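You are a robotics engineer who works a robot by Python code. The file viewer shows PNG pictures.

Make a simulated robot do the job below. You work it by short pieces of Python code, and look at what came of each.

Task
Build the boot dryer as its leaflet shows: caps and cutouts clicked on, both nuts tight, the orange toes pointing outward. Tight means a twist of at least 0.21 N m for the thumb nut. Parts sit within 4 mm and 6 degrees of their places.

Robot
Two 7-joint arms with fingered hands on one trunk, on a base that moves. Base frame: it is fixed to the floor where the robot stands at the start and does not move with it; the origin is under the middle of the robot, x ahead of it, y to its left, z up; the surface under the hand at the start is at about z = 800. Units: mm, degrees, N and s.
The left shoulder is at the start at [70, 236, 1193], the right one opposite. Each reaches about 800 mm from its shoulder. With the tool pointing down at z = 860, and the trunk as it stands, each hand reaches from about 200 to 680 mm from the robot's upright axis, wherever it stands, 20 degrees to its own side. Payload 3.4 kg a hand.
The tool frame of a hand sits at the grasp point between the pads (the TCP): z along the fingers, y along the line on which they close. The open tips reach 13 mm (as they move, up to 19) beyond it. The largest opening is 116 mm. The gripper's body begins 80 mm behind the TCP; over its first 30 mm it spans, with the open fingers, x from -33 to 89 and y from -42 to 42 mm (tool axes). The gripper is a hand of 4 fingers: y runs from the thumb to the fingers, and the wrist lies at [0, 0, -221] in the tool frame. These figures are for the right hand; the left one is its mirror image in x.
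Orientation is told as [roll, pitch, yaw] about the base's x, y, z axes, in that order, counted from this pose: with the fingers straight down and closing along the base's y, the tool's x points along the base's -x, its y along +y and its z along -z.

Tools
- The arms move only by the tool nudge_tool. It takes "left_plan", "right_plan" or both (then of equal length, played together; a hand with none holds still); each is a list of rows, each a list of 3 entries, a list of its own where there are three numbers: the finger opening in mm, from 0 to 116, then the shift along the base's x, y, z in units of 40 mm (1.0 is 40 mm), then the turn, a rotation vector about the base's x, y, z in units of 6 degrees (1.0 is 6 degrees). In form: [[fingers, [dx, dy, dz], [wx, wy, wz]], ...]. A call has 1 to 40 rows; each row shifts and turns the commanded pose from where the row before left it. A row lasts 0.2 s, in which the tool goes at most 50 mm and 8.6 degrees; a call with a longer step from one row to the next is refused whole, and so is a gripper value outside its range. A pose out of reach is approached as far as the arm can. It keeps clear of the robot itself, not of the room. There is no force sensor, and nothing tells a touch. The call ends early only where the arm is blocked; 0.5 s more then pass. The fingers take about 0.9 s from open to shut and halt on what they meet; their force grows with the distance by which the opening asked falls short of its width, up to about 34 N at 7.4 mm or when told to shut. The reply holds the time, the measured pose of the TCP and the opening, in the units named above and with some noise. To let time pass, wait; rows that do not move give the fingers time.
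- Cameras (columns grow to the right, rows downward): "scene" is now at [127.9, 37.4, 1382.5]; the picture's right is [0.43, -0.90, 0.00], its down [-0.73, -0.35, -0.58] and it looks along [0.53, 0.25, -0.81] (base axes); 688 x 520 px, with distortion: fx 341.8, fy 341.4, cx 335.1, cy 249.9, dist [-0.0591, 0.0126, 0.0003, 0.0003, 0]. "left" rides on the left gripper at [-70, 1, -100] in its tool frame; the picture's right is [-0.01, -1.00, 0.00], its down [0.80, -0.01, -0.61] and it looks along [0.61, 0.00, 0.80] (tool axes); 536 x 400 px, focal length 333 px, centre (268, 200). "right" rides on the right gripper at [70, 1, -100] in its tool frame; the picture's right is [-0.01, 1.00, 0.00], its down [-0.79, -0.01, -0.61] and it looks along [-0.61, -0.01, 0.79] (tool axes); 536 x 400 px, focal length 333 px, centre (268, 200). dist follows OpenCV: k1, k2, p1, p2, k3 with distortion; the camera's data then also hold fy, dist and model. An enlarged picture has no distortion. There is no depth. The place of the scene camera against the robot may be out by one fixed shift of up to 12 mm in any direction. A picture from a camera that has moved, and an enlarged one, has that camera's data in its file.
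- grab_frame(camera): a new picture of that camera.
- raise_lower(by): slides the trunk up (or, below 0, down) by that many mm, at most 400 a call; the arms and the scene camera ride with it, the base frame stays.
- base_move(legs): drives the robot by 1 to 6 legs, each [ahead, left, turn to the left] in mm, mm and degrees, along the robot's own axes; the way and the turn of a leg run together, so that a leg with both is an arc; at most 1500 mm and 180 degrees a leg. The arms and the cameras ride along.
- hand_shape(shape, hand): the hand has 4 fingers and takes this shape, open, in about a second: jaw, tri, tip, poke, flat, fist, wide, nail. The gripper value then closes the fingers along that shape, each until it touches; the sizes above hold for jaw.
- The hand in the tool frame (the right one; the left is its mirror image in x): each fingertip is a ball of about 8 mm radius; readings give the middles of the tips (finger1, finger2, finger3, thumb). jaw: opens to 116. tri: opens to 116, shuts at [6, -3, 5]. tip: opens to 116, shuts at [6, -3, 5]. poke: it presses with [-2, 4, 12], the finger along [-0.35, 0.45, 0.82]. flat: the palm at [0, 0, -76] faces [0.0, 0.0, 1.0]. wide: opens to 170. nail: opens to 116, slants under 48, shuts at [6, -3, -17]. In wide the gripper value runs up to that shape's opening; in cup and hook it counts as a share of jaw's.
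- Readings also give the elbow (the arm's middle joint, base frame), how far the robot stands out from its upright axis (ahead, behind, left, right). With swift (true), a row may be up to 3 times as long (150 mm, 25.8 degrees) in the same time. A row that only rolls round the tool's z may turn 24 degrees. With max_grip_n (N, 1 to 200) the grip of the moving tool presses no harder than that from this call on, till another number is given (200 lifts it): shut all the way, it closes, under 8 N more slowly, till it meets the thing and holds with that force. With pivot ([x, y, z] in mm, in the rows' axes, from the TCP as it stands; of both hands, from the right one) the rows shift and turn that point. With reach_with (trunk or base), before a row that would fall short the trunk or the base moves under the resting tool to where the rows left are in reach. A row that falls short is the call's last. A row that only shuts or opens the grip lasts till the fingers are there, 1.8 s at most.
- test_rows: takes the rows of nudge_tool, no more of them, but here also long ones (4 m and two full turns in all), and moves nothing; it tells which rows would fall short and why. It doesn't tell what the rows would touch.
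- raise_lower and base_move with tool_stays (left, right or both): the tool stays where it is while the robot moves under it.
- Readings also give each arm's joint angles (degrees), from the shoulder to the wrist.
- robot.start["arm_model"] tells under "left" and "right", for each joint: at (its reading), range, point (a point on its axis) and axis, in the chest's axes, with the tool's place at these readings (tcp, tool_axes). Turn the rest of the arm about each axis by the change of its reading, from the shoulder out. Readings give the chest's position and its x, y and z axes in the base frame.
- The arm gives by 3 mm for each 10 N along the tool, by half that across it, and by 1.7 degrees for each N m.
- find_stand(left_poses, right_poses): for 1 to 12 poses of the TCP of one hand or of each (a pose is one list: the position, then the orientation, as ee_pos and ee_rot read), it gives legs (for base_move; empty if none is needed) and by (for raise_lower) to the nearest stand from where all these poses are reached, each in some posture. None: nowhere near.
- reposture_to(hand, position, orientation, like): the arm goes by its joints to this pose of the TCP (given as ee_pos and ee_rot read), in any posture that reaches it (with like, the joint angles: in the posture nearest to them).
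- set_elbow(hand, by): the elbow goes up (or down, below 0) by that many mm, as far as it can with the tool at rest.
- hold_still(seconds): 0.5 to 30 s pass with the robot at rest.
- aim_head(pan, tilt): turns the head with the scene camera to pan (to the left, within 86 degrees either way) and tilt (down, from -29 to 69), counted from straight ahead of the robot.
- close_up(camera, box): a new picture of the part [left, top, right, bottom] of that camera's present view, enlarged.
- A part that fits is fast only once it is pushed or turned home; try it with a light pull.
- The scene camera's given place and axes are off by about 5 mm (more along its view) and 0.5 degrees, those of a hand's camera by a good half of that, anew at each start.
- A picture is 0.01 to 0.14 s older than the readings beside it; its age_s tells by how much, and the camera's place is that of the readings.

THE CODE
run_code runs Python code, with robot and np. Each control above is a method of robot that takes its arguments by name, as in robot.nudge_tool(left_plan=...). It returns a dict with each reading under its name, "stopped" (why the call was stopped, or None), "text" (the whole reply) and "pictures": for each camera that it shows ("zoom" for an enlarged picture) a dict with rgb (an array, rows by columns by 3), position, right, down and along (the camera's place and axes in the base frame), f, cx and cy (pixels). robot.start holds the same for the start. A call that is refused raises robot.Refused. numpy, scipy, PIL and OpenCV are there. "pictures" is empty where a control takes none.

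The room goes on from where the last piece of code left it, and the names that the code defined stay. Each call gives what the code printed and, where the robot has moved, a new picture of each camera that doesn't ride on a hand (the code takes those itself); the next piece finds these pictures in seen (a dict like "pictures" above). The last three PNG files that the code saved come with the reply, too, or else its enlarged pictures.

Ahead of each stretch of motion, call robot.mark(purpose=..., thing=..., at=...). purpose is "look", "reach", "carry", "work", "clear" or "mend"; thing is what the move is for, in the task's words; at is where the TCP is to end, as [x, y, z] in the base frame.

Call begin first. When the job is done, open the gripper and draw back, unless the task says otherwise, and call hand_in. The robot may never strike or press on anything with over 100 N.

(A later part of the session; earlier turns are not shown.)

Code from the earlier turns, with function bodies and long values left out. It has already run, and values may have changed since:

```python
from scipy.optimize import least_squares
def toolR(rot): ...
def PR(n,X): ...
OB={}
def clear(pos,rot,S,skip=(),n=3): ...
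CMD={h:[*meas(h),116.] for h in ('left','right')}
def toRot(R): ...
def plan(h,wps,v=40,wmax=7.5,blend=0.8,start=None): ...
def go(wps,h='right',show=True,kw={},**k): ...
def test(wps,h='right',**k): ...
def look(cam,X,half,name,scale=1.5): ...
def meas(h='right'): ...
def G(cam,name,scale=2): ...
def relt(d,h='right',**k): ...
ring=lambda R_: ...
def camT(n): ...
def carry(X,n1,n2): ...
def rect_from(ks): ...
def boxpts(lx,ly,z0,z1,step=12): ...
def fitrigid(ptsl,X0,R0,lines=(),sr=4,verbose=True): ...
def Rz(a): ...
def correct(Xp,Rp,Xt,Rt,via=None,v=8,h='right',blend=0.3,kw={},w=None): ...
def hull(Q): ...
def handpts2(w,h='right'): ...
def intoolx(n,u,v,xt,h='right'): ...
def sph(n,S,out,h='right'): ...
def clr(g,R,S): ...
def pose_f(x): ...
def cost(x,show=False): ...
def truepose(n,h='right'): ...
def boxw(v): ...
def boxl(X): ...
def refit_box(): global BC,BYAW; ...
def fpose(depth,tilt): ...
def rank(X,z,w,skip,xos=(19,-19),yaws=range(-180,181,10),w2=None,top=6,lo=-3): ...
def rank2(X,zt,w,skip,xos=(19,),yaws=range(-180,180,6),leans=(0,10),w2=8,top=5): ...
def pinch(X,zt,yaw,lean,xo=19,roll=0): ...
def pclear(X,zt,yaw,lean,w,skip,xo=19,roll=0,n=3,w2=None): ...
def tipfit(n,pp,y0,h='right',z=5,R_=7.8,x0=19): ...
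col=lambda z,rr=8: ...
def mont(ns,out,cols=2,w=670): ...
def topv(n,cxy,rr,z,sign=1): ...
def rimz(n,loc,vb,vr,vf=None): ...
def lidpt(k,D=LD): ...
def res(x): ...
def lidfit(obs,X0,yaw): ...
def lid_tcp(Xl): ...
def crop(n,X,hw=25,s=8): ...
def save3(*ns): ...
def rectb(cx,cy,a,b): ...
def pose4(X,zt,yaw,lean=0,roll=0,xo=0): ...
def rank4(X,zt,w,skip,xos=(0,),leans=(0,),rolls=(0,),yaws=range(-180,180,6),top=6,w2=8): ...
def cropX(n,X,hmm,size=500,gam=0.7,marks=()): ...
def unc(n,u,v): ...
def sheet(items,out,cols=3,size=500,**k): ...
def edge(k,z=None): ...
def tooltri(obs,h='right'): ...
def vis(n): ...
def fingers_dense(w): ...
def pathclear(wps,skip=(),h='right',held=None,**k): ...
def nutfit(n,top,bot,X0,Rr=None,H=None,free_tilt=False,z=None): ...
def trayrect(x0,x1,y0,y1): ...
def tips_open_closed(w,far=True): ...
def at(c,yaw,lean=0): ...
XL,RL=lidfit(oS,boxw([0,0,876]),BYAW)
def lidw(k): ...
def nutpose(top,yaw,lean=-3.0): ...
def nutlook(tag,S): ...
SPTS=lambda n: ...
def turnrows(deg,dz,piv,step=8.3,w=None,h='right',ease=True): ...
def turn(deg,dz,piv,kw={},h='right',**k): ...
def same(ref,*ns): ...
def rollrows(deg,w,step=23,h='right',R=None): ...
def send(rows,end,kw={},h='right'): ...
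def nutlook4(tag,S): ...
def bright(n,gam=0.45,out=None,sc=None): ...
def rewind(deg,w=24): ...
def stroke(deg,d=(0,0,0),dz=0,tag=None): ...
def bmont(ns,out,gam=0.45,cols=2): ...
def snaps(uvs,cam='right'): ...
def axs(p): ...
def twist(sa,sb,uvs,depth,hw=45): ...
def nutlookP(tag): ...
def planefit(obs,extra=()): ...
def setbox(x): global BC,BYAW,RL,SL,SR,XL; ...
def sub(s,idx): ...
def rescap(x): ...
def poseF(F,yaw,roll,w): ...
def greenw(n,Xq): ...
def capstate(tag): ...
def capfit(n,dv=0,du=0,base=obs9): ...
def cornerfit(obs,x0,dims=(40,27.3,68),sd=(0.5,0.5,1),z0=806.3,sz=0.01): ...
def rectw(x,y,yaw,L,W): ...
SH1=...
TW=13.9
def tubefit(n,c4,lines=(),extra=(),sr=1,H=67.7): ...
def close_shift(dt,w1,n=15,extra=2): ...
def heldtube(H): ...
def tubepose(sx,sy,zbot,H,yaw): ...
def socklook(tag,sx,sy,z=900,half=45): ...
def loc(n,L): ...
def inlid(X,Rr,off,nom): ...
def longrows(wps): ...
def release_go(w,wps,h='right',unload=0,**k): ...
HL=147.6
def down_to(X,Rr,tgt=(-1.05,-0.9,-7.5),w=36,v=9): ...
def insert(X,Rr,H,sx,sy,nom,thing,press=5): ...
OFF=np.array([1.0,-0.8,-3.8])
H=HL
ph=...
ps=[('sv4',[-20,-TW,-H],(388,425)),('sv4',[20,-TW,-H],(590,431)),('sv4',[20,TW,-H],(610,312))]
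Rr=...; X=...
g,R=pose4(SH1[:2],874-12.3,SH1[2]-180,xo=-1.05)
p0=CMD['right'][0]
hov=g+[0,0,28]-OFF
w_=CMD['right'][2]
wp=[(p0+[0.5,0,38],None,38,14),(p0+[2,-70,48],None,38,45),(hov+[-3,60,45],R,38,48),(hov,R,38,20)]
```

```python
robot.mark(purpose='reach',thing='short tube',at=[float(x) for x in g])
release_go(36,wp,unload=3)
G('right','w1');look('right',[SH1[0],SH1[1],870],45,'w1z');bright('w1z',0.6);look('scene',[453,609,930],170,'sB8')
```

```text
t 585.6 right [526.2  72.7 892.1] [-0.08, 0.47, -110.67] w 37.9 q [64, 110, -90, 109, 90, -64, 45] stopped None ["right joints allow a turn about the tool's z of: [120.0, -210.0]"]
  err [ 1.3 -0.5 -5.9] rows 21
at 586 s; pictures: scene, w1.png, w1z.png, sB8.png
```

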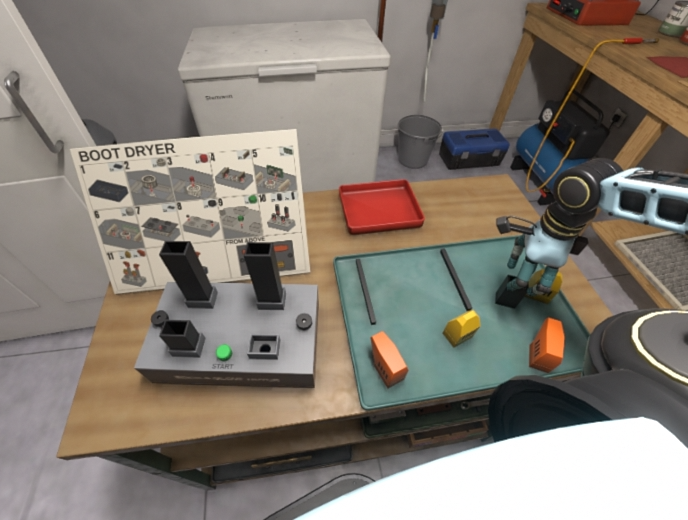

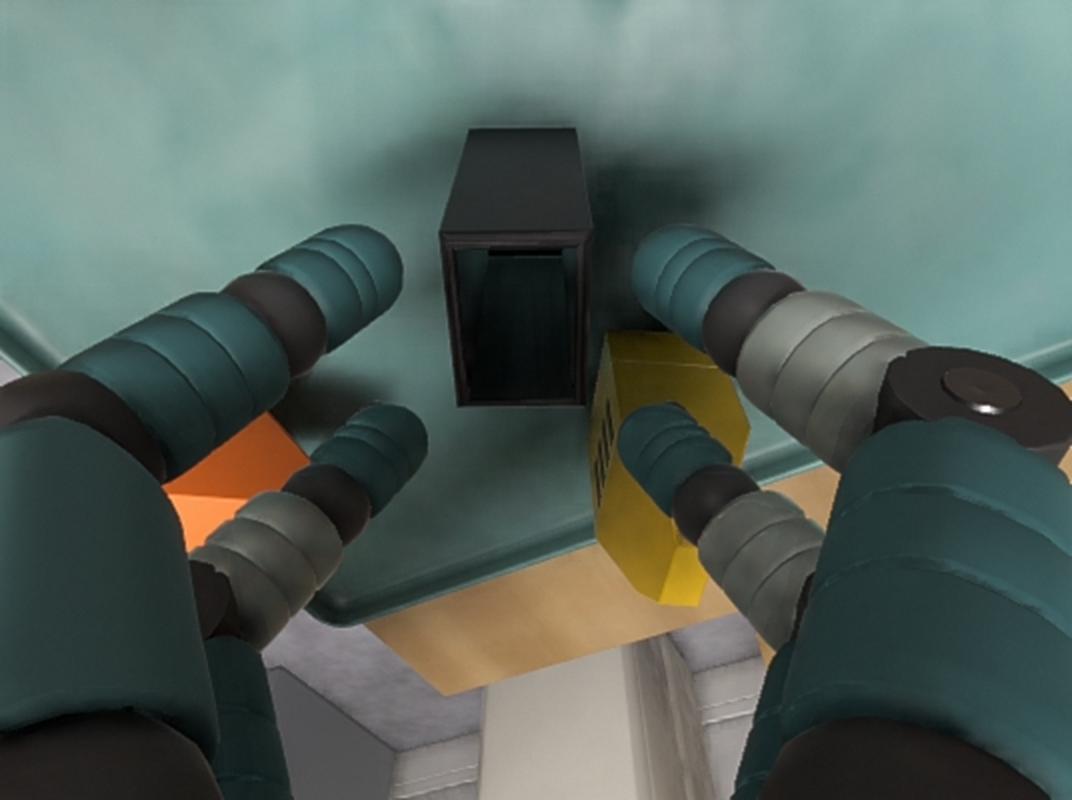

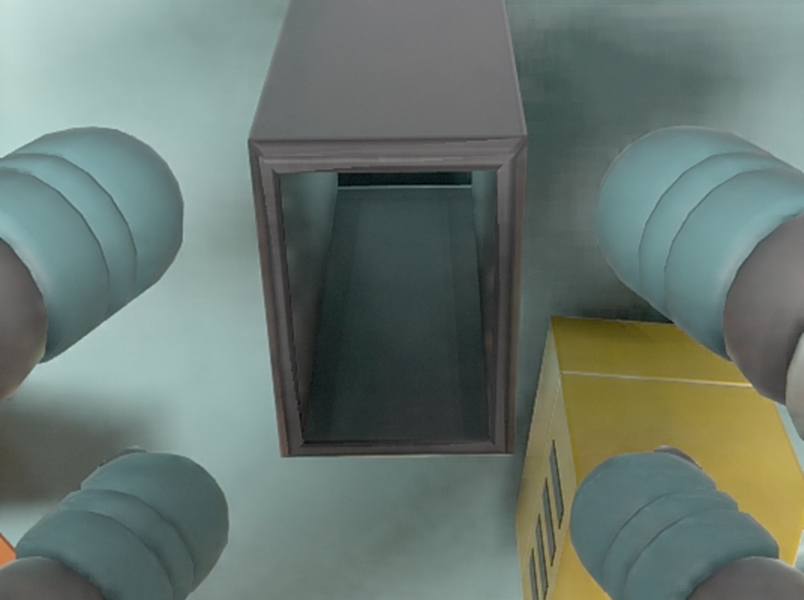

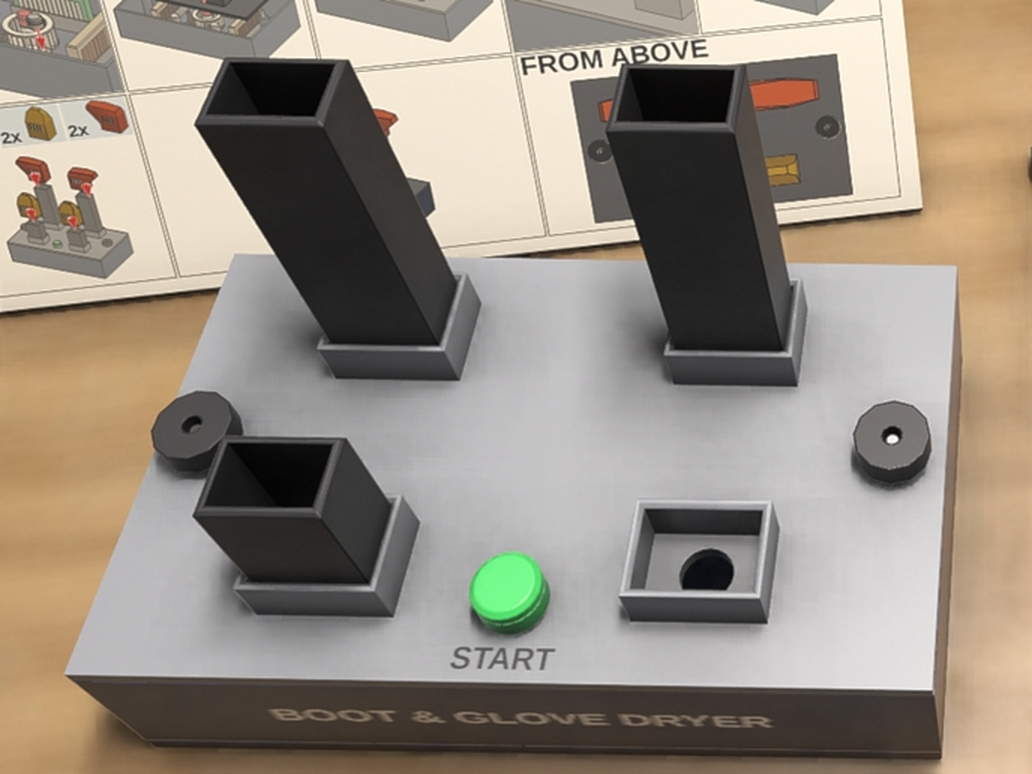

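```python
HS=67.7
X,Rr=tubefit('w1z',[(248,139),(527,135),(514,454),(280,457)],extra=[('w1',[-20,-TW,-HS],(469,128)),('w1',[-20,TW,-HS],(576,127))],H=HS)
down_to(X,Rr,tgt=(-0.6,-0.6,-7.5))
pt,Rt=meas('right');look('right',pt+Rt@[-1,-1,0],45,'w2z');bright('w2z',0.6);G('right','w2')
```

```text
pos [524.99, 72.86, 874.29] rot vs nominal [-0.32, 0.05, 0.42] sd [0.12, 0.21, 0.42, 0.23, 0.25, 0.22] res [0, -1, 0, 0, 0, 1, 1, 0, 0, 0, -1, 0]
  top in tool [-0.44, -1.19, 17.84] turn in tool [-0.06, -0.32, -0.42]
move [ 0.2 -0.6 25.3] 0.42228804576157086
t 587.0 right [525.4  73.4 867.4] [-0.1, 0.41, -110.73] w 37.4 q [62, 107, -92, 108, 90, -60, 46] stopped None ["right joints allow a turn about the tool's z of: [120.0, -210.0]"]
  err [ 1.  -0.4 -5.3] rows 5
at 587 s; pictures: scene, w2z.png, w2.png
```

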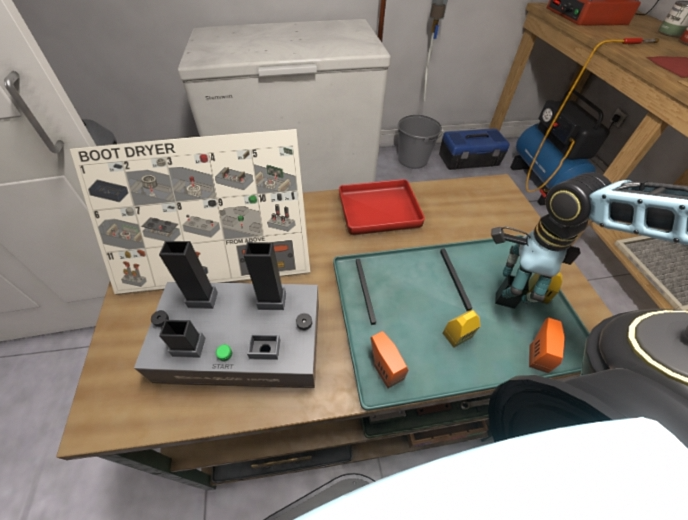

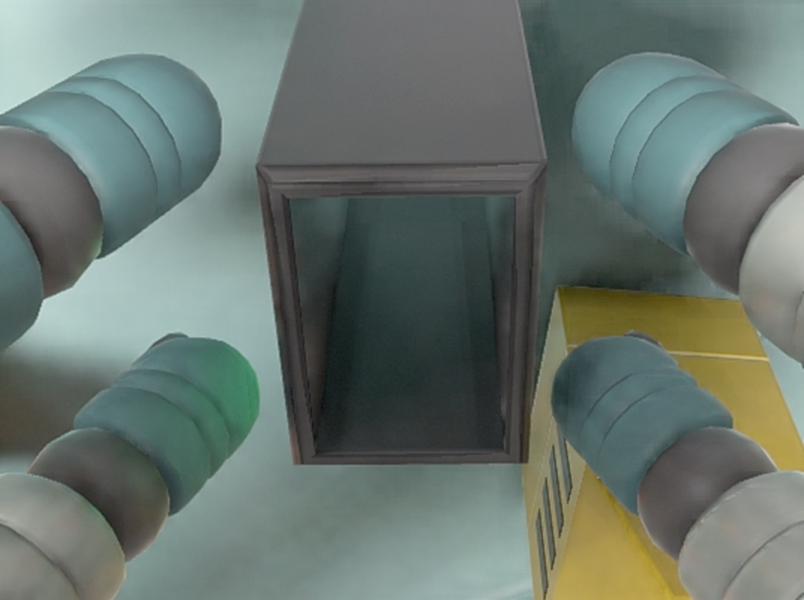

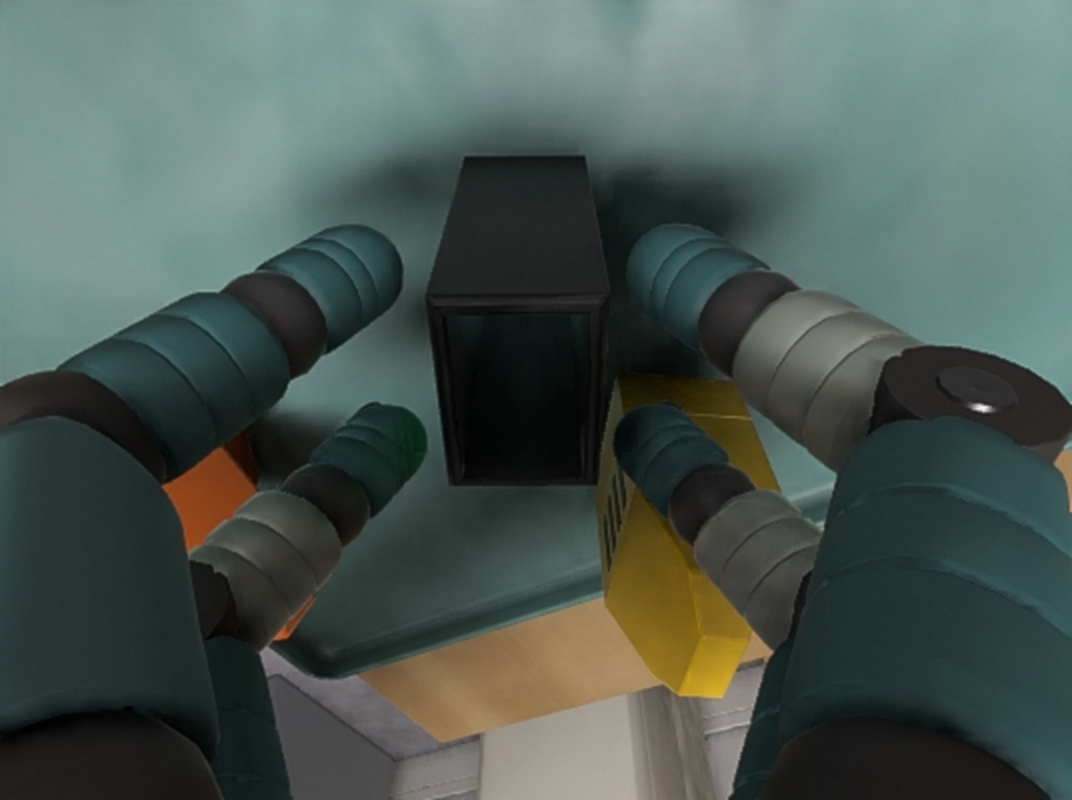

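```python
X,Rr=tubefit('w2z',[(256,165),(547,162),(529,463),(294,464)],extra=[('w2',[-20,-TW,-HS],(464,156)),('w2',[-20,TW,-HS],(585,155))],H=HS)
pt,Rt=meas('right');d=Rt.T@(X-pt)-[-0.7,-0.7,0];d[2]=0;print(d)
close_shift(d,33,n=18)
pt,Rt=meas('right');look('right',pt+Rt@[-1,-1,0],45,'w3z');bright('w3z',0.6);G('right','w3')
```

```text
pos [524.97, 73.19, 874.03] rot vs nominal [-0.19, -0.07, 0.46] sd [0.12, 0.21, 0.35, 0.21, 0.23, 0.22] res [1, 0, 0, 0, -1, 0, 0, 1, 1, 0, 0, -1]
  top in tool [-0.25, -0.35, -6.62] turn in tool [-0.13, -0.15, -0.46]
[0.4 0.3 0. ]
t 588.6 right [525.6  73.2 867.2] [-0.06, 0.42, -110.74] w 24.1 q [62, 107, -92, 108, 90, -60, 46] stopped None ["right joints allow a turn about the tool's z of: [120.0, -210.0]"]
  err [ 0.6 -0.9 -5.5] yaw err -1.34 [[18.9, 19.8, 3.8], [-19.0, 20.4, 3.3], [-19.2, -17.8, 3.9], [18.6, -18.7, 4.6]] ["right joints allow a turn about the tool's z of: [120.0, -210.0]"]
at 589 s; pictures: scene, w3z.png, w3.png
```

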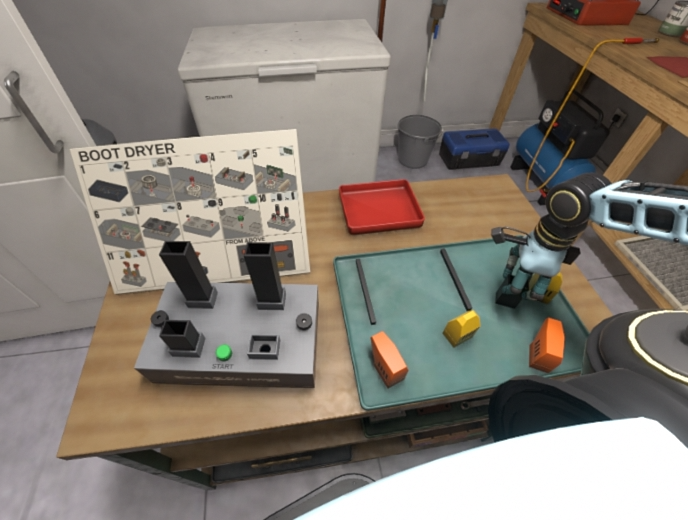

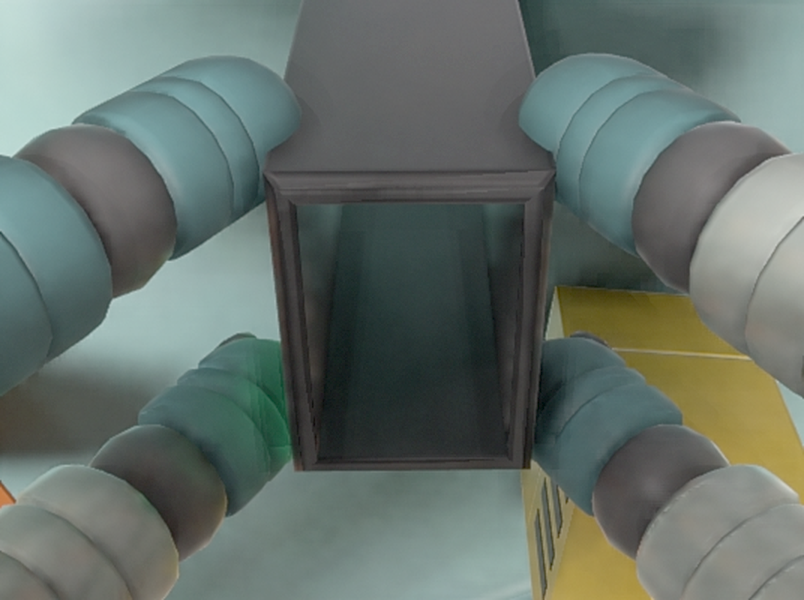

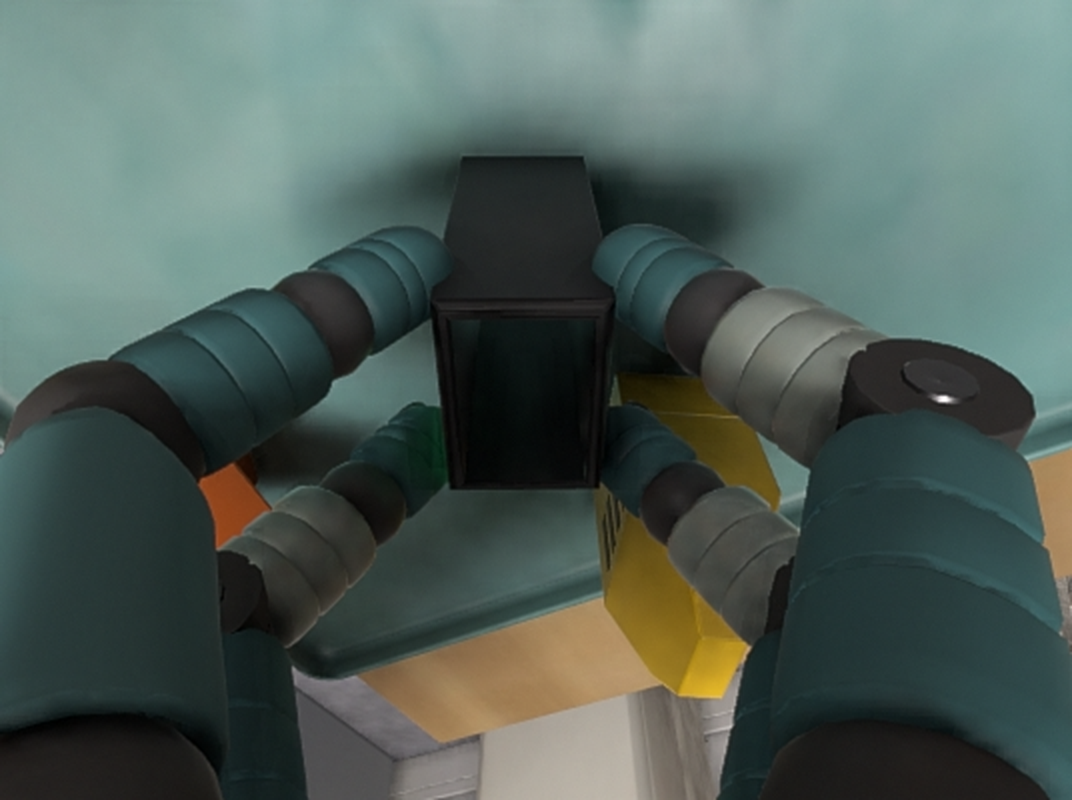

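```python
X,Rr=tubefit('w3z',[(263,172),(556,168),(531,468),(295,471)],extra=[('w3',[-20,-TW,-HS],(461,156)),('w3',[-20,TW,-HS],(583,156))],H=HS)
pt,Rt=meas('right');HT=Rt.T@(X-pt);HR=Rt.T@Rr
OB.pop('sh1',None);OFF=np.array([1.0,-0.3,-4.3])
p0=CMD['right'][0]
g,R=tubepose(-1,-1,907,HS,-92.85)
wp=[(p0+[0,1,30],None,None,14),(p0+[-8,18,100],None,None,35),(np.array([415,340,g[2]+16]),R,None,45),(g+[-4,-60,14],R,None,45),(g,R,None,16)]
print(g,pathclear(wp,held=heldtube(HS)));test(wp)
```

```text
pos [525.57, 72.67, 874.75] rot vs nominal [0.46, 0.89, -0.25] sd [0.12, 0.21, 0.33, 0.22, 0.24, 0.22] res [0, -1, -1, 0, 0, 0, 1, 0, 1, 0, -1, -1]
  top in tool [-0.39, 0.18, -7.56] turn in tool [0.99, 0.12, 0.25]
[404.4 549.  971.4] [(14.3, 'sFR', 20), (26.8, 'y1t', 0), (29.3, 'y1', 0), (33.5, 'studR', 17)]
21 right hand would fall short: row 11 (row 11: joint 4 at its end (1 is at the shoulder); short by 18.0 mm and 1.0 degrees; another posture of the arm reaches the last pose; with reach_with the robot looks for a place from which the rows are in reach)
right fingertips at the last pose, as now bent (base frame): [[426.0, 566.0, 963.0], [423.0, 529.0, 963.0], [385.0, 531.0, 962.0], [388.0, 569.0, 962.0]]
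at 589 s; pictures: scene
```

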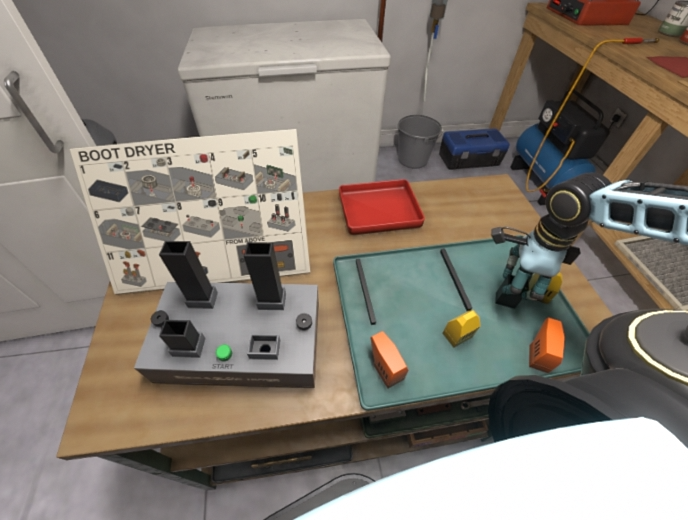

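```python
wp=[(p0+[0,1,30],None,None,14),(p0+[-6,18,100],None,None,35),(np.array([470,310,g[2]+14]),R,None,45),(np.array([418,425,g[2]+16]),R,None,45),(g+[-2,-55,14],R,None,45),(g,R,None,16)]
print(g,pathclear(wp,held=heldtube(HS)));test(wp)
```

```text
[404.4 549.  971.4] [(14.3, 'sFR', 20), (26.7, 'y1t', 0), (29.3, 'y1', 0), (33.5, 'studR', 17)]
21 every row is in reach
right fingertips at the last pose, as now bent (base frame): [[426.0, 567.0, 963.0], [423.0, 529.0, 963.0], [385.0, 531.0, 962.0], [388.0, 569.0, 962.0]]
at 589 s; pictures: scene
```

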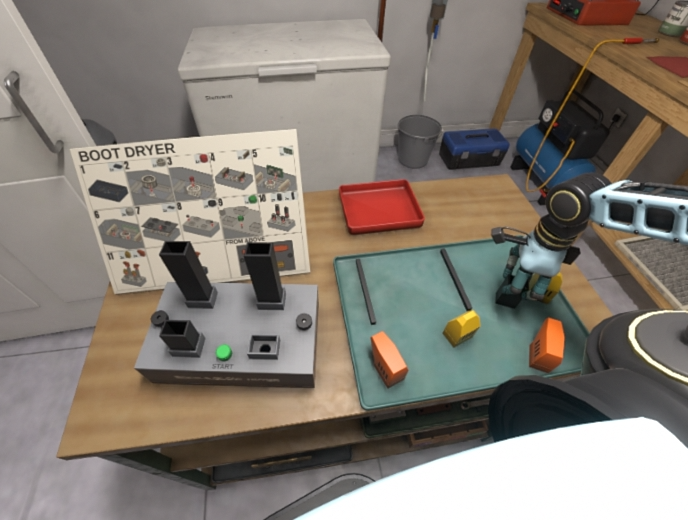

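```python
print(sorted((v,k) for k,v in {k:min(clear(Y[:3],[0,0,-92.85],fingers_dense(28),skip=[x for x in OB if x!=k],n=1)[0][0] for Y in plan('right',wp)[2]) for k in ('tBR','tFL')}.items()))
robot.mark(purpose='carry',thing='short tube',at=[float(x) for x in g-[0,0,35]])
go(wp)
socklook('w4',-1,-1)
```

```text
[(24.0, 'tBR'), (83.6, 'tFL')]
t 594.0 right [404.2 550.3 967.4] [1.21, 0.48, -93.72] w 24.1 q [76, 30, -82, 116, 78, -96, 113] stopped None ["right joints allow a turn about the tool's z of: [60.0, -280.0]"]
  err [-0.3  1.2 -4. ] rows 21
at 594 s; pictures: scene, w4.png, w4z.png, sw4.png
```

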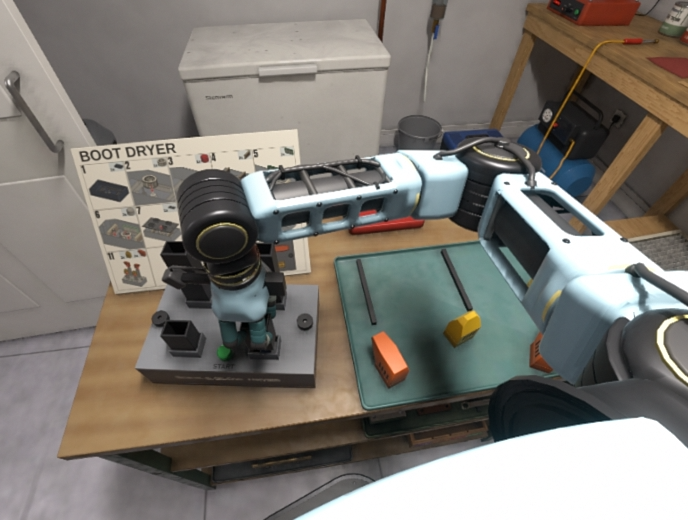

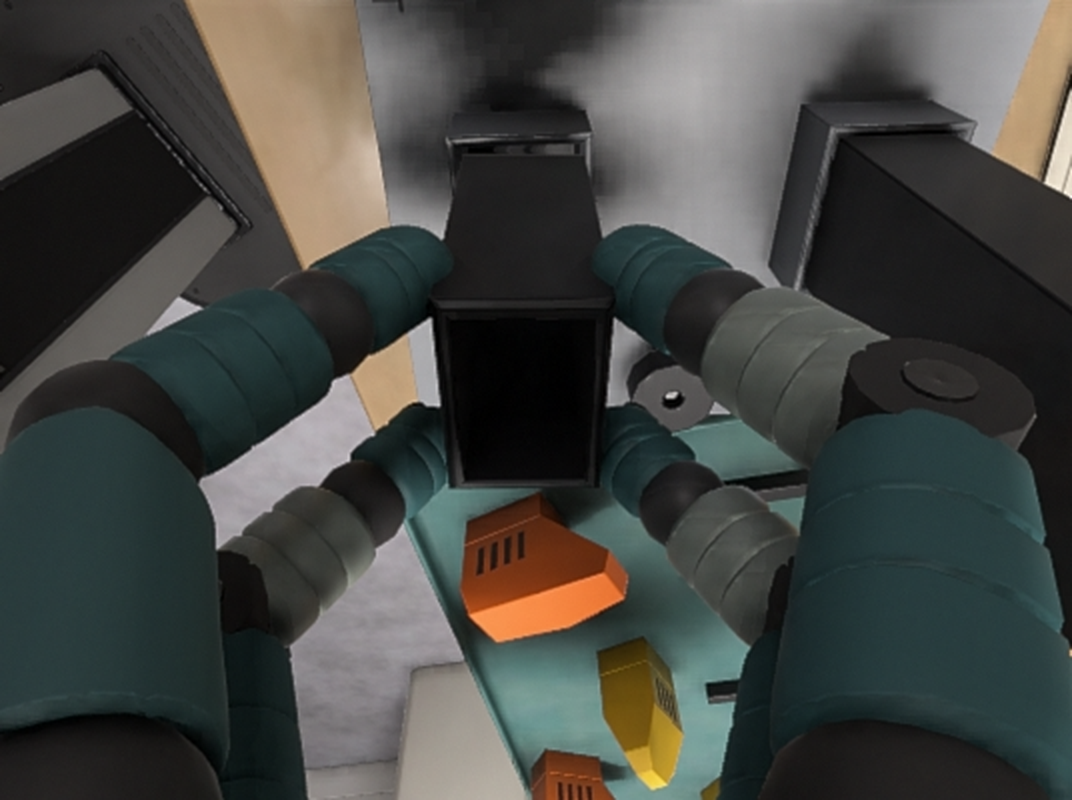

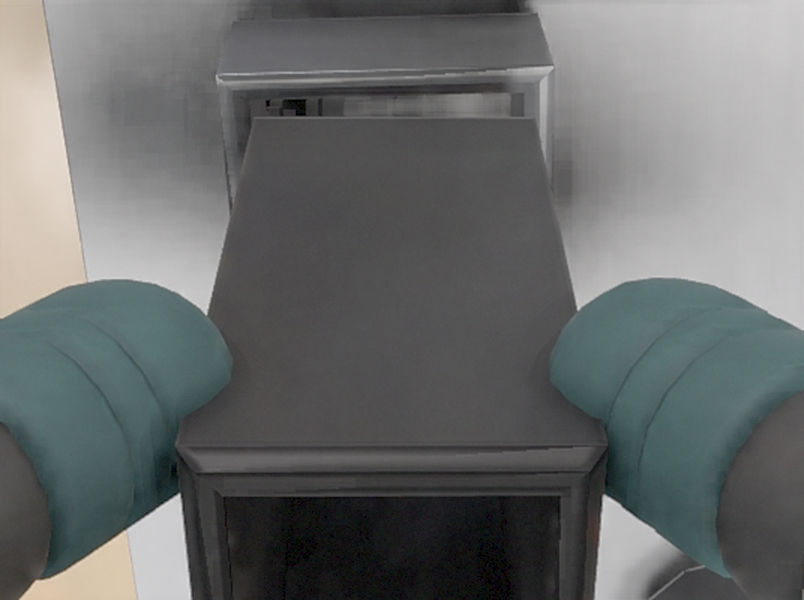

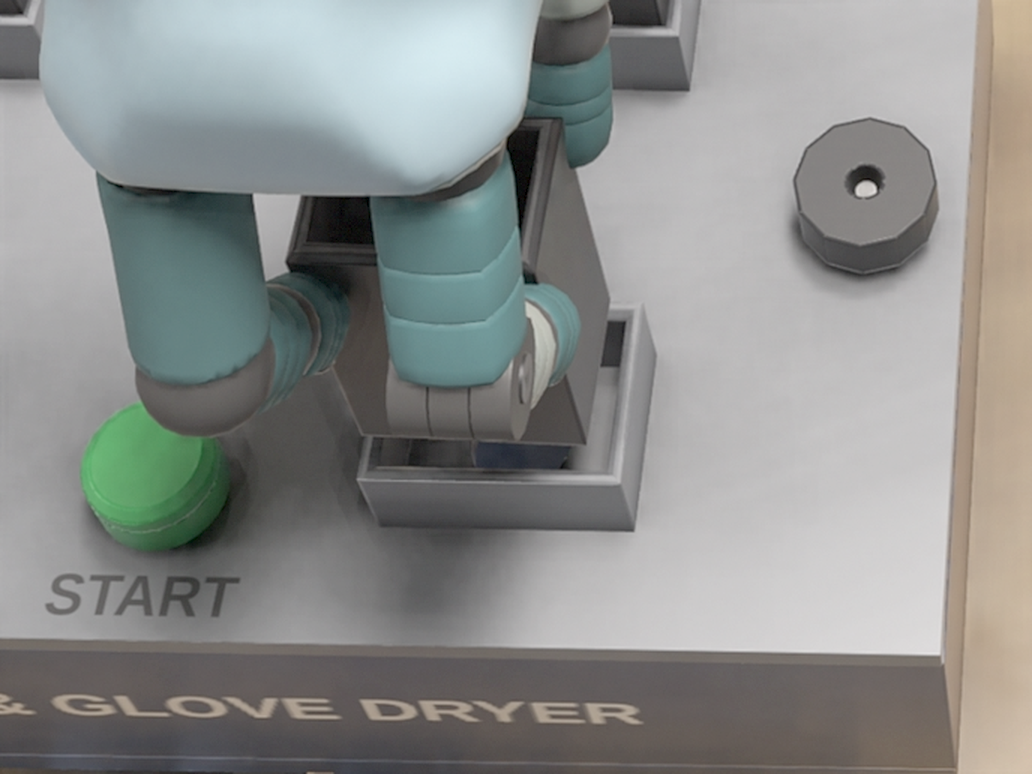

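```python
loc('w4',[('w4z','sFR_FL',216,76),('w4z','sFR_BL',554,66),('w4z','sFR_FL0',234,21),('w4z','sFR_BL0',538,13),('w4','sBR_FL',831,126),('w4','sBR_BL',976,122),('w4','sBR_FL0',803,103),('w4','sBR_BL0',931,100),('w4','sBR_FR0',768,264)])
loc('sw4',[('sw4','sFR_FL',357,480),('sw4','sFR_FR',622,485),('sw4','sFR_BR',642,305),('sw4','sFR_FL0',378,526),('sw4','sFR_FR0',635,531),('sw4','sFR_BR0',657,353),('sw4','lidFR',941,655),('sw4','sBR_FR0',690,90)])
H=HS
ph=[('w4z',[-20,-TW,0],(175,447)),('w4z',[-20,TW,0],(608,446)),('w4z',[-20,-TW,-H],(253,117)),('w4z',[-20,TW,-H],(535,118)),('w4',[20,-TW,0],(448,488)),('w4',[20,TW,0],(598,487))]
ps=[('sw4',[-20,-TW,-H],(360,436)),('sw4',[20,-TW,-H],(586,445)),('sw4',[20,TW,-H],(611,301)),('sw4',[20,TW,0],(562,118)),('sw4',[-20,-TW,0],(285,262))]
for pl in (ph,ph+ps):
    X,Rr=fitrigid(pl,boxw([-46,-64,975]),RL@Rz(-90),sr=3);print(inlid(X,Rr,[0,0,-H],-90))
```

```text
cam w4 [0.94, -0.47, 1.61, -0.07, -0.04, 0.1] res [2.2, -1.2, 0.4, -0.7, -0.2, 0.7, -0.9, 0.1, 0.3, -0.1, -0.1, -0.2, -2.4, 1.0, 0.2, 0.3, -0.4, 2.7]
cam sw4 [-0.07, 0.19, 0.75, -0.06, 0.01, -0.0] res [0.8, -0.5, -1.7, -0.9, 1.5, -1.6, 2.2, 0.8, -0.2, 0.2, -0.1, 0.9, -1.4, -0.1, -0.5, 1.2]
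pos [404.82, 549.33, 973.8] rot vs nominal [0.46, -0.66, -1.65] sd [0.1, 0.26, 0.5, 0.15, 0.15, 0.23] res [1, -1, -1, 0, 1, 0, -2, 0, 1, 2, 1, 2]
([-45.94, -62.5, 30.9], [0.49, -0.63, -1.65])
pos [404.9, 549.26, 973.73] rot vs nominal [0.48, -0.63, -1.56] sd [0.1, 0.13, 0.25, 0.11, 0.13, 0.19] res [2, 0, -1, 0, 1, 0, -1, 0, 1, 2, 1, 2, 1, 0, 0, 1, -1, -1, -1, 3, -2, 3]
([-45.89, -62.54, 30.83], [0.51, -0.61, -1.56])
at 594 s; pictures: none, as the robot has not moved
```

```python
ok=insert(X,Rr,HS,-1,-1,-90,'short tube')
OB['tFR']=(rectb(-46,-64,13.9,20),875,943.5)
look('scene',[455,190,840],50,'sy2b');bright('sy2b',0.8);bright('sy1',0.8);bright('so1',0.8)
```

```text
t 595.5 right [404.9 548.7 944.5] [0.69, -0.17, -92.19] w 24.1 q [74, 30, -84, 115, 76, -95, 111] stopped None ["right joints allow a turn about the tool's z of: [70.0, -280.0]"]
  err [ 0.   0.7 -6.1] rows 5
give -2.100966687989512
t 596.8 right [405.6 548.4 936.3] [0.8, -0.03, -92.21] w 24.1 q [73, 30, -84, 115, 75, -94, 110] stopped None ["right joints allow a turn about the tool's z of: [70.0, -280.0]"]
  err [ 1.3  0.3 -0.3] rows 5
at 597 s; pictures: scene, sy2b.png, sy1.png, so1.png
```

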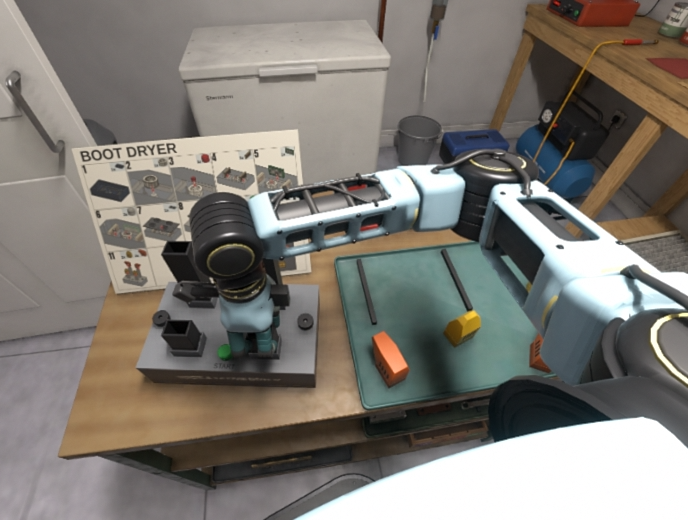

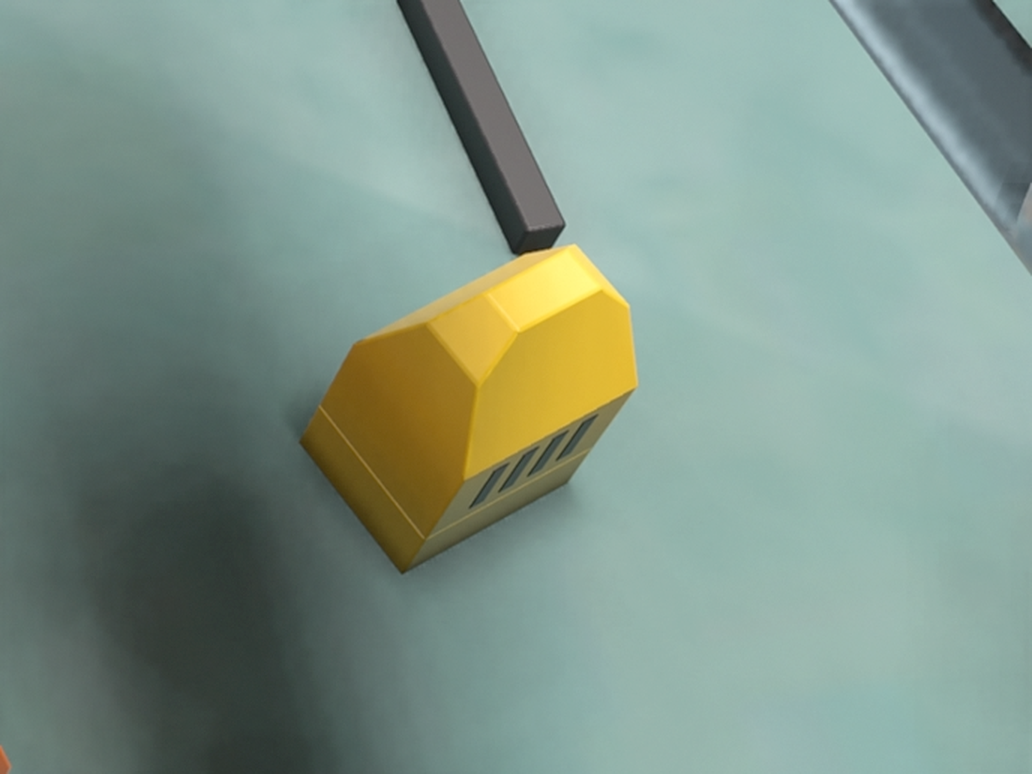

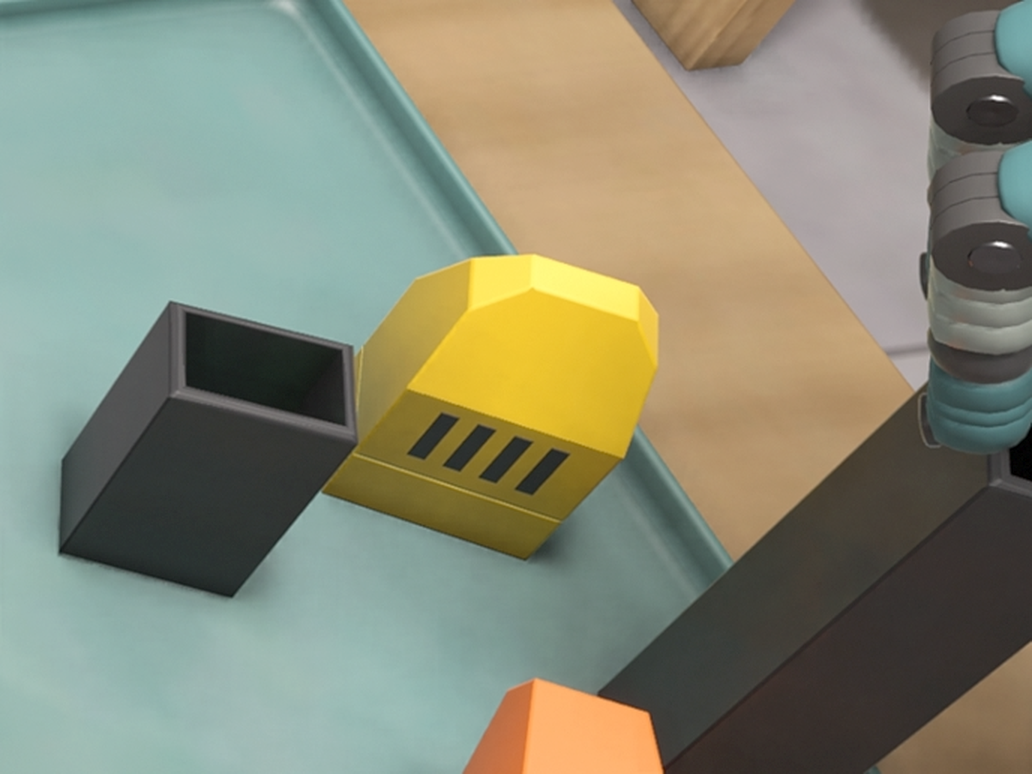

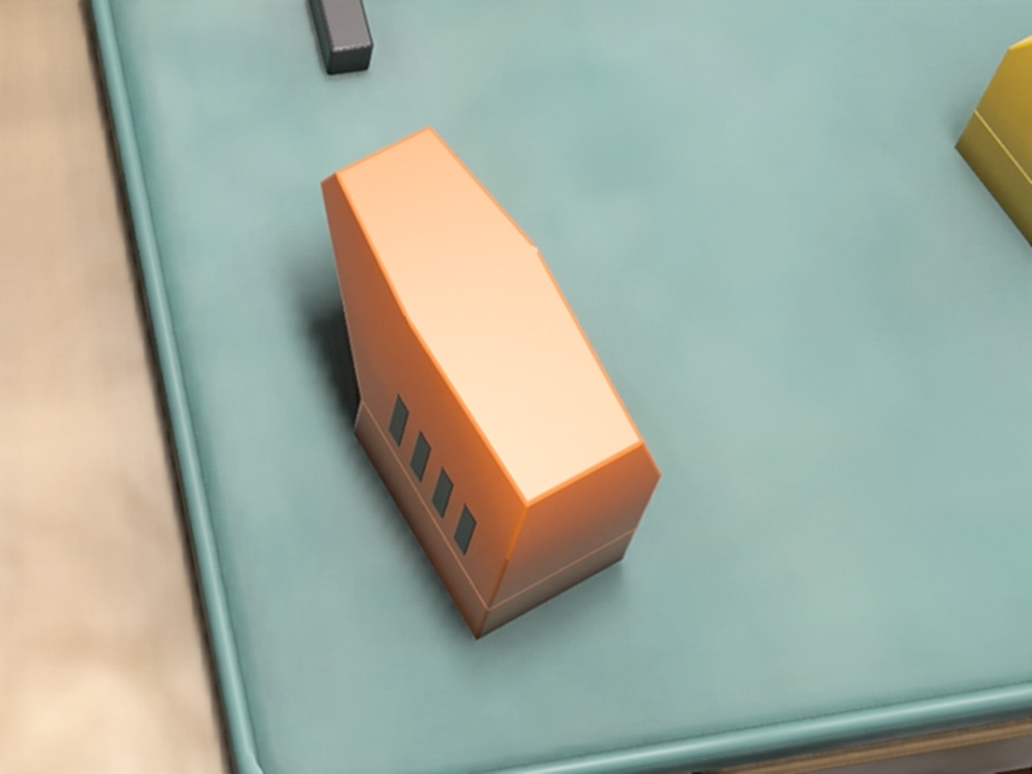

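```python
YD=dict(a=23.5,b=17.4,hs=13,h1=38,a2=22,b2=7.5,h2=68,a3=12,b3=5,h3=77)
OD=dict(a=23.5,b=17.4,hs=13,hk=35,x4=-22,b4=13,h4=57,x5=22,b5=16,h5=60,x6=55,b6=11,h6=61,x7=57,b7=11,h7=50)
def ypt(k,sx,sy,D=None):
    D=D or YD
    return np.array({'0':[sx*D['a'],sy*D['b'],0],'s':[sx*D['a'],sy*D['b'],D['hs']],'1':[sx*D['a'],sy*D['b'],D['h1']],'2':[sx*D['a2'],sy*D['b2'],D['h2']],'3':[sx*D['a3'],sy*D['b3'],D['h3']]}[k],float)
def opt(k,sx,sy,D=None):
    D=D or OD
    if k in '0s': return np.array([sx*D['a'],sy*D['b'],0 if k=='0' else D['hs']],float)
    if k=='k': return np.array([-D['a'],sy*D['b'],D['hk']],float)
    return np.array([D['x'+k],sy*D['b'+k],D['h'+k]],float)
def modelfit(fn,D,objs,x0):
    ks=list(D);n=len(objs)
    def res(x):
        DD=dict(zip(ks,x[3*n:]));o=[]
        for i,L in enumerate(objs):
            for m,k,sx,sy,uv in L: o.append((PR(m,np.array([x[3*i],x[3*i+1],806.3])+Rz(x[3*i+2])@fn(k,sx,sy,DD))-uv)/1.5)
        o.append((x[3*n:]-[D[k] for k in ks])/15);return np.concatenate(o)
    s=least_squares(res,np.concatenate([np.ravel(x0),[D[k] for k in ks]]),loss='soft_l1');x=s.x
    D.update(dict(zip(ks,[float(v) for v in x[3*n:]])));print(np.round(x[:3*n],2).reshape(-1,3).tolist(),{k:round(v,1) for k,v in D.items()},'rms',np.sqrt(np.mean(s.fun**2)).round(2));return x[:3*n].reshape(-1,3)
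y2o=[('sy2b',k,sx,sy,uv) for k,sx,sy,uv in (('0',1,-1,(299,441)),('0',1,1,(403,574)),('0',-1,1,(569,484)),('s',1,-1,(320,406)),('s',1,1,(426,539)),('s',-1,1,(587,452)),('1',1,-1,(354,344)),('1',1,1,(466,479)),('1',-1,1,(637,386)),('2',1,-1,(428,323)),('2',1,1,(479,386)),('2',-1,1,(630,306)),('3',1,-1,(486,293)),('3',1,1,(518,332)),('3',-1,1,(603,289)),('3',-1,-1,(575,244)))]
y1o=[('sy1',k,sx,sy,uv) for k,sx,sy,uv in (('0',1,1,(322,492)),('0',-1,1,(528,560)),('s',1,1,(354,454)),('s',-1,1,(561,521)),('1',1,1,(408,388)),('1',-1,1,(625,457)),('1',1,-1,(417,279)),('2',1,1,(469,309)),('2',1,-1,(470,258)),('2',-1,1,(657,366)),('2',-1,-1,(657,315)),('3',1,1,(532,288)),('3',1,-1,(533,254)),('3',-1,1,(639,322)),('3',-1,-1,(639,287)))]
Y2,Y1=modelfit(ypt,YD,[y2o,y1o],[[455,190,116],[543,-5,65]])
o1o=[('so1',k,sx,sy,uv) for k,sx,sy,uv in (('0',1,1,(354,431)),('0',-1,1,(478,639)),('0',-1,-1,(623,559)),('s',1,1,(361,401)),('s',-1,1,(489,608)),('s',-1,-1,(637,529)),('k',0,1,(509,560)),('k',0,-1,(661,476)),('4',0,1,(527,504)),('4',0,-1,(641,441)),('5',0,1,(409,319)),('5',0,-1,(539,250)),('6',0,1,(337,175)),('6',0,-1,(430,126)),('7',0,1,(321,183)))]
o2o=[('so2',k,sx,sy,uv) for k,sx,sy,uv in (('0',1,1,(320,394)),('0',-1,1,(316,583)),('0',-1,-1,(490,643)),('s',1,1,(356,358)),('s',-1,1,(353,553)),('s',-1,-1,(531,613)),('k',0,1,(417,501)),('k',0,-1,(604,563)),('4',0,1,(473,467)),('4',0,-1,(615,513)),('5',0,1,(469,284)),('5',0,-1,(628,332)),('6',0,1,(484,164)),('6',0,-1,(596,198)),('7',0,1,(457,177)))]
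O1,O2=modelfit(opt,OD,[o1o,o2o],[[385,335,26],[402,48,-22]])
```

```text
[[452.61, 192.73, 115.02], [539.58, -4.29, 64.26]] {'a': 23.3, 'b': 17.4, 'hs': 17.1, 'h1': 45.9, 'a2': 19.9, 'b2': 7.9, 'h2': 67.6, 'a3': 11.2, 'b3': 5.0, 'h3': 77.6} rms 1.01
[[385.14, 335.78, 25.38], [398.43, 50.1, -23.24]] {'a': 23.4, 'b': 17.4, 'hs': 17.4, 'hk': 45.6, 'x4': -19.8, 'b4': 12.9, 'h4': 59.2, 'x5': 19.2, 'b5': 15.0, 'h5': 63.9, 'x6': 51.4, 'b6': 11.0, 'h6': 62.2, 'x7': 56.0, 'b7': 10.4, 'h7': 48.9} rms 0.53
at 597 s; pictures: none, as the robot has not moved
```

```python
def setnoz():
    for k,f in (('y1',Y1),('y2',Y2)):
        OB[k]=(rectw(*f,46.6,34.8),806,858);OB[k+'t']=(rectw(*f,44,26),858,884)
    for k,f in (('o1',O1),('o2',O2)):
        OB[k]=(np.array([f[:2]+(Rz(f[2])@[x,y,0])[:2] for x,y in ((-23.4,-17.4),(23.4,-17.4),(56,-11),(56,11),(23.4,17.4),(-23.4,17.4))]),806,870.5)
setnoz()
g,R=pose4(Y2[:2],806.3+37,Y2[2]-180,xo=-1.05);print(g,clear(g,toRot(R),fingers_dense(46)))
p0=CMD['right'][0];hov=g+[0,0,34]-OFF;w_=CMD['right'][2];CMD['right'][2]=36
wp=[(p0+[0,0,38],None,38,14),(p0+[8,-80,46],None,42,45),(np.array([452,330,955]),toolR([0,0,-75]),50,48),(hov+[0,10,42],R,50,48),(hov,R,48,18)]
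print(pathclear(wp));test(wp);CMD['right'][2]=w_
Rp=toolR([0,0,-92.85])
print(robot.test_rows(right_plan=longrows([(p0+[0,0,40],CMD['right'][1]),([452,330,955],toolR([0,0,-75])),(hov,R),(g,R),(g+[0,0,60],R),([475,230,975],R),([470,320,1005],toolR([0,0,-80])),([420,425,1012],Rp),([402,520,1012],Rp),(boxw([-46,64,1000]),Rp),(boxw([-46,64,966]),Rp)]))['text'])
```

```text
[452.2 193.7 847.8] [(5.6, 'y2'), (14.1, 'y2t'), (33.5, 'battR')]
[(2.4, 'tFR', 0), (10.2, 'y2t', 15), (17.6, 'tBR', 4), (18.9, 'y2', 15)]
16 every row is in reach
right fingertips at the last pose, as now bent (base frame): [[461.0, 219.0, 878.0], [476.0, 184.0, 877.0], [442.0, 169.0, 877.0], [427.0, 204.0, 878.0]]
every row is in reach
right fingertips at the last pose, as now bent (base frame): [[432.0, 694.0, 958.0], [429.0, 656.0, 957.0], [392.0, 658.0, 957.0], [395.0, 696.0, 957.0]]
at 597 s; pictures: scene
```

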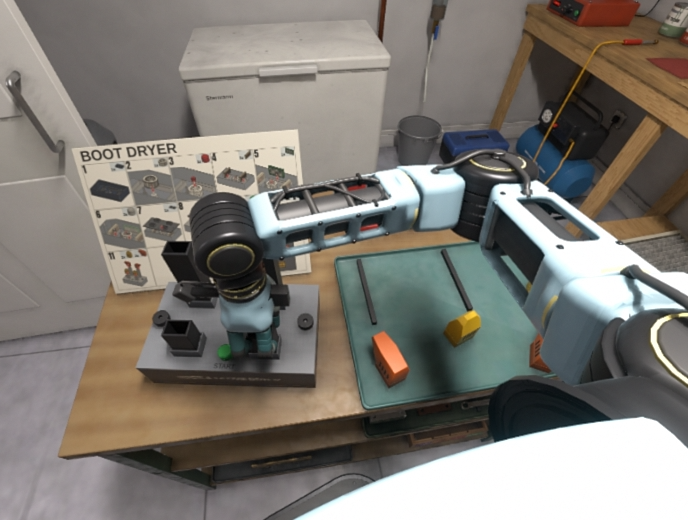

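```python
robot.mark(purpose='reach',thing='yellow nozzle',at=[float(x) for x in g])
release_go(36,wp,unload=3)
G('right','y1');look('right',[Y2[0],Y2[1],850],60,'y1z');bright('y1z',0.8);look('scene',[453,609,940],150,'sB9');bright('sB9',0.6)
```

```text
t 601.4 right [452.  193.5 881.6] [-0.09, 0.17, -66.22] w 49.0 q [61, 107, -91, 134, 75, -64, 32] stopped None ["right joints allow a turn about the tool's z of: [140.0, -200.0]"]
  err [ 0.9 -0.5 -4.5] rows 18
at 601 s; pictures: scene, y1.png, y1z.png, sB9.png
```

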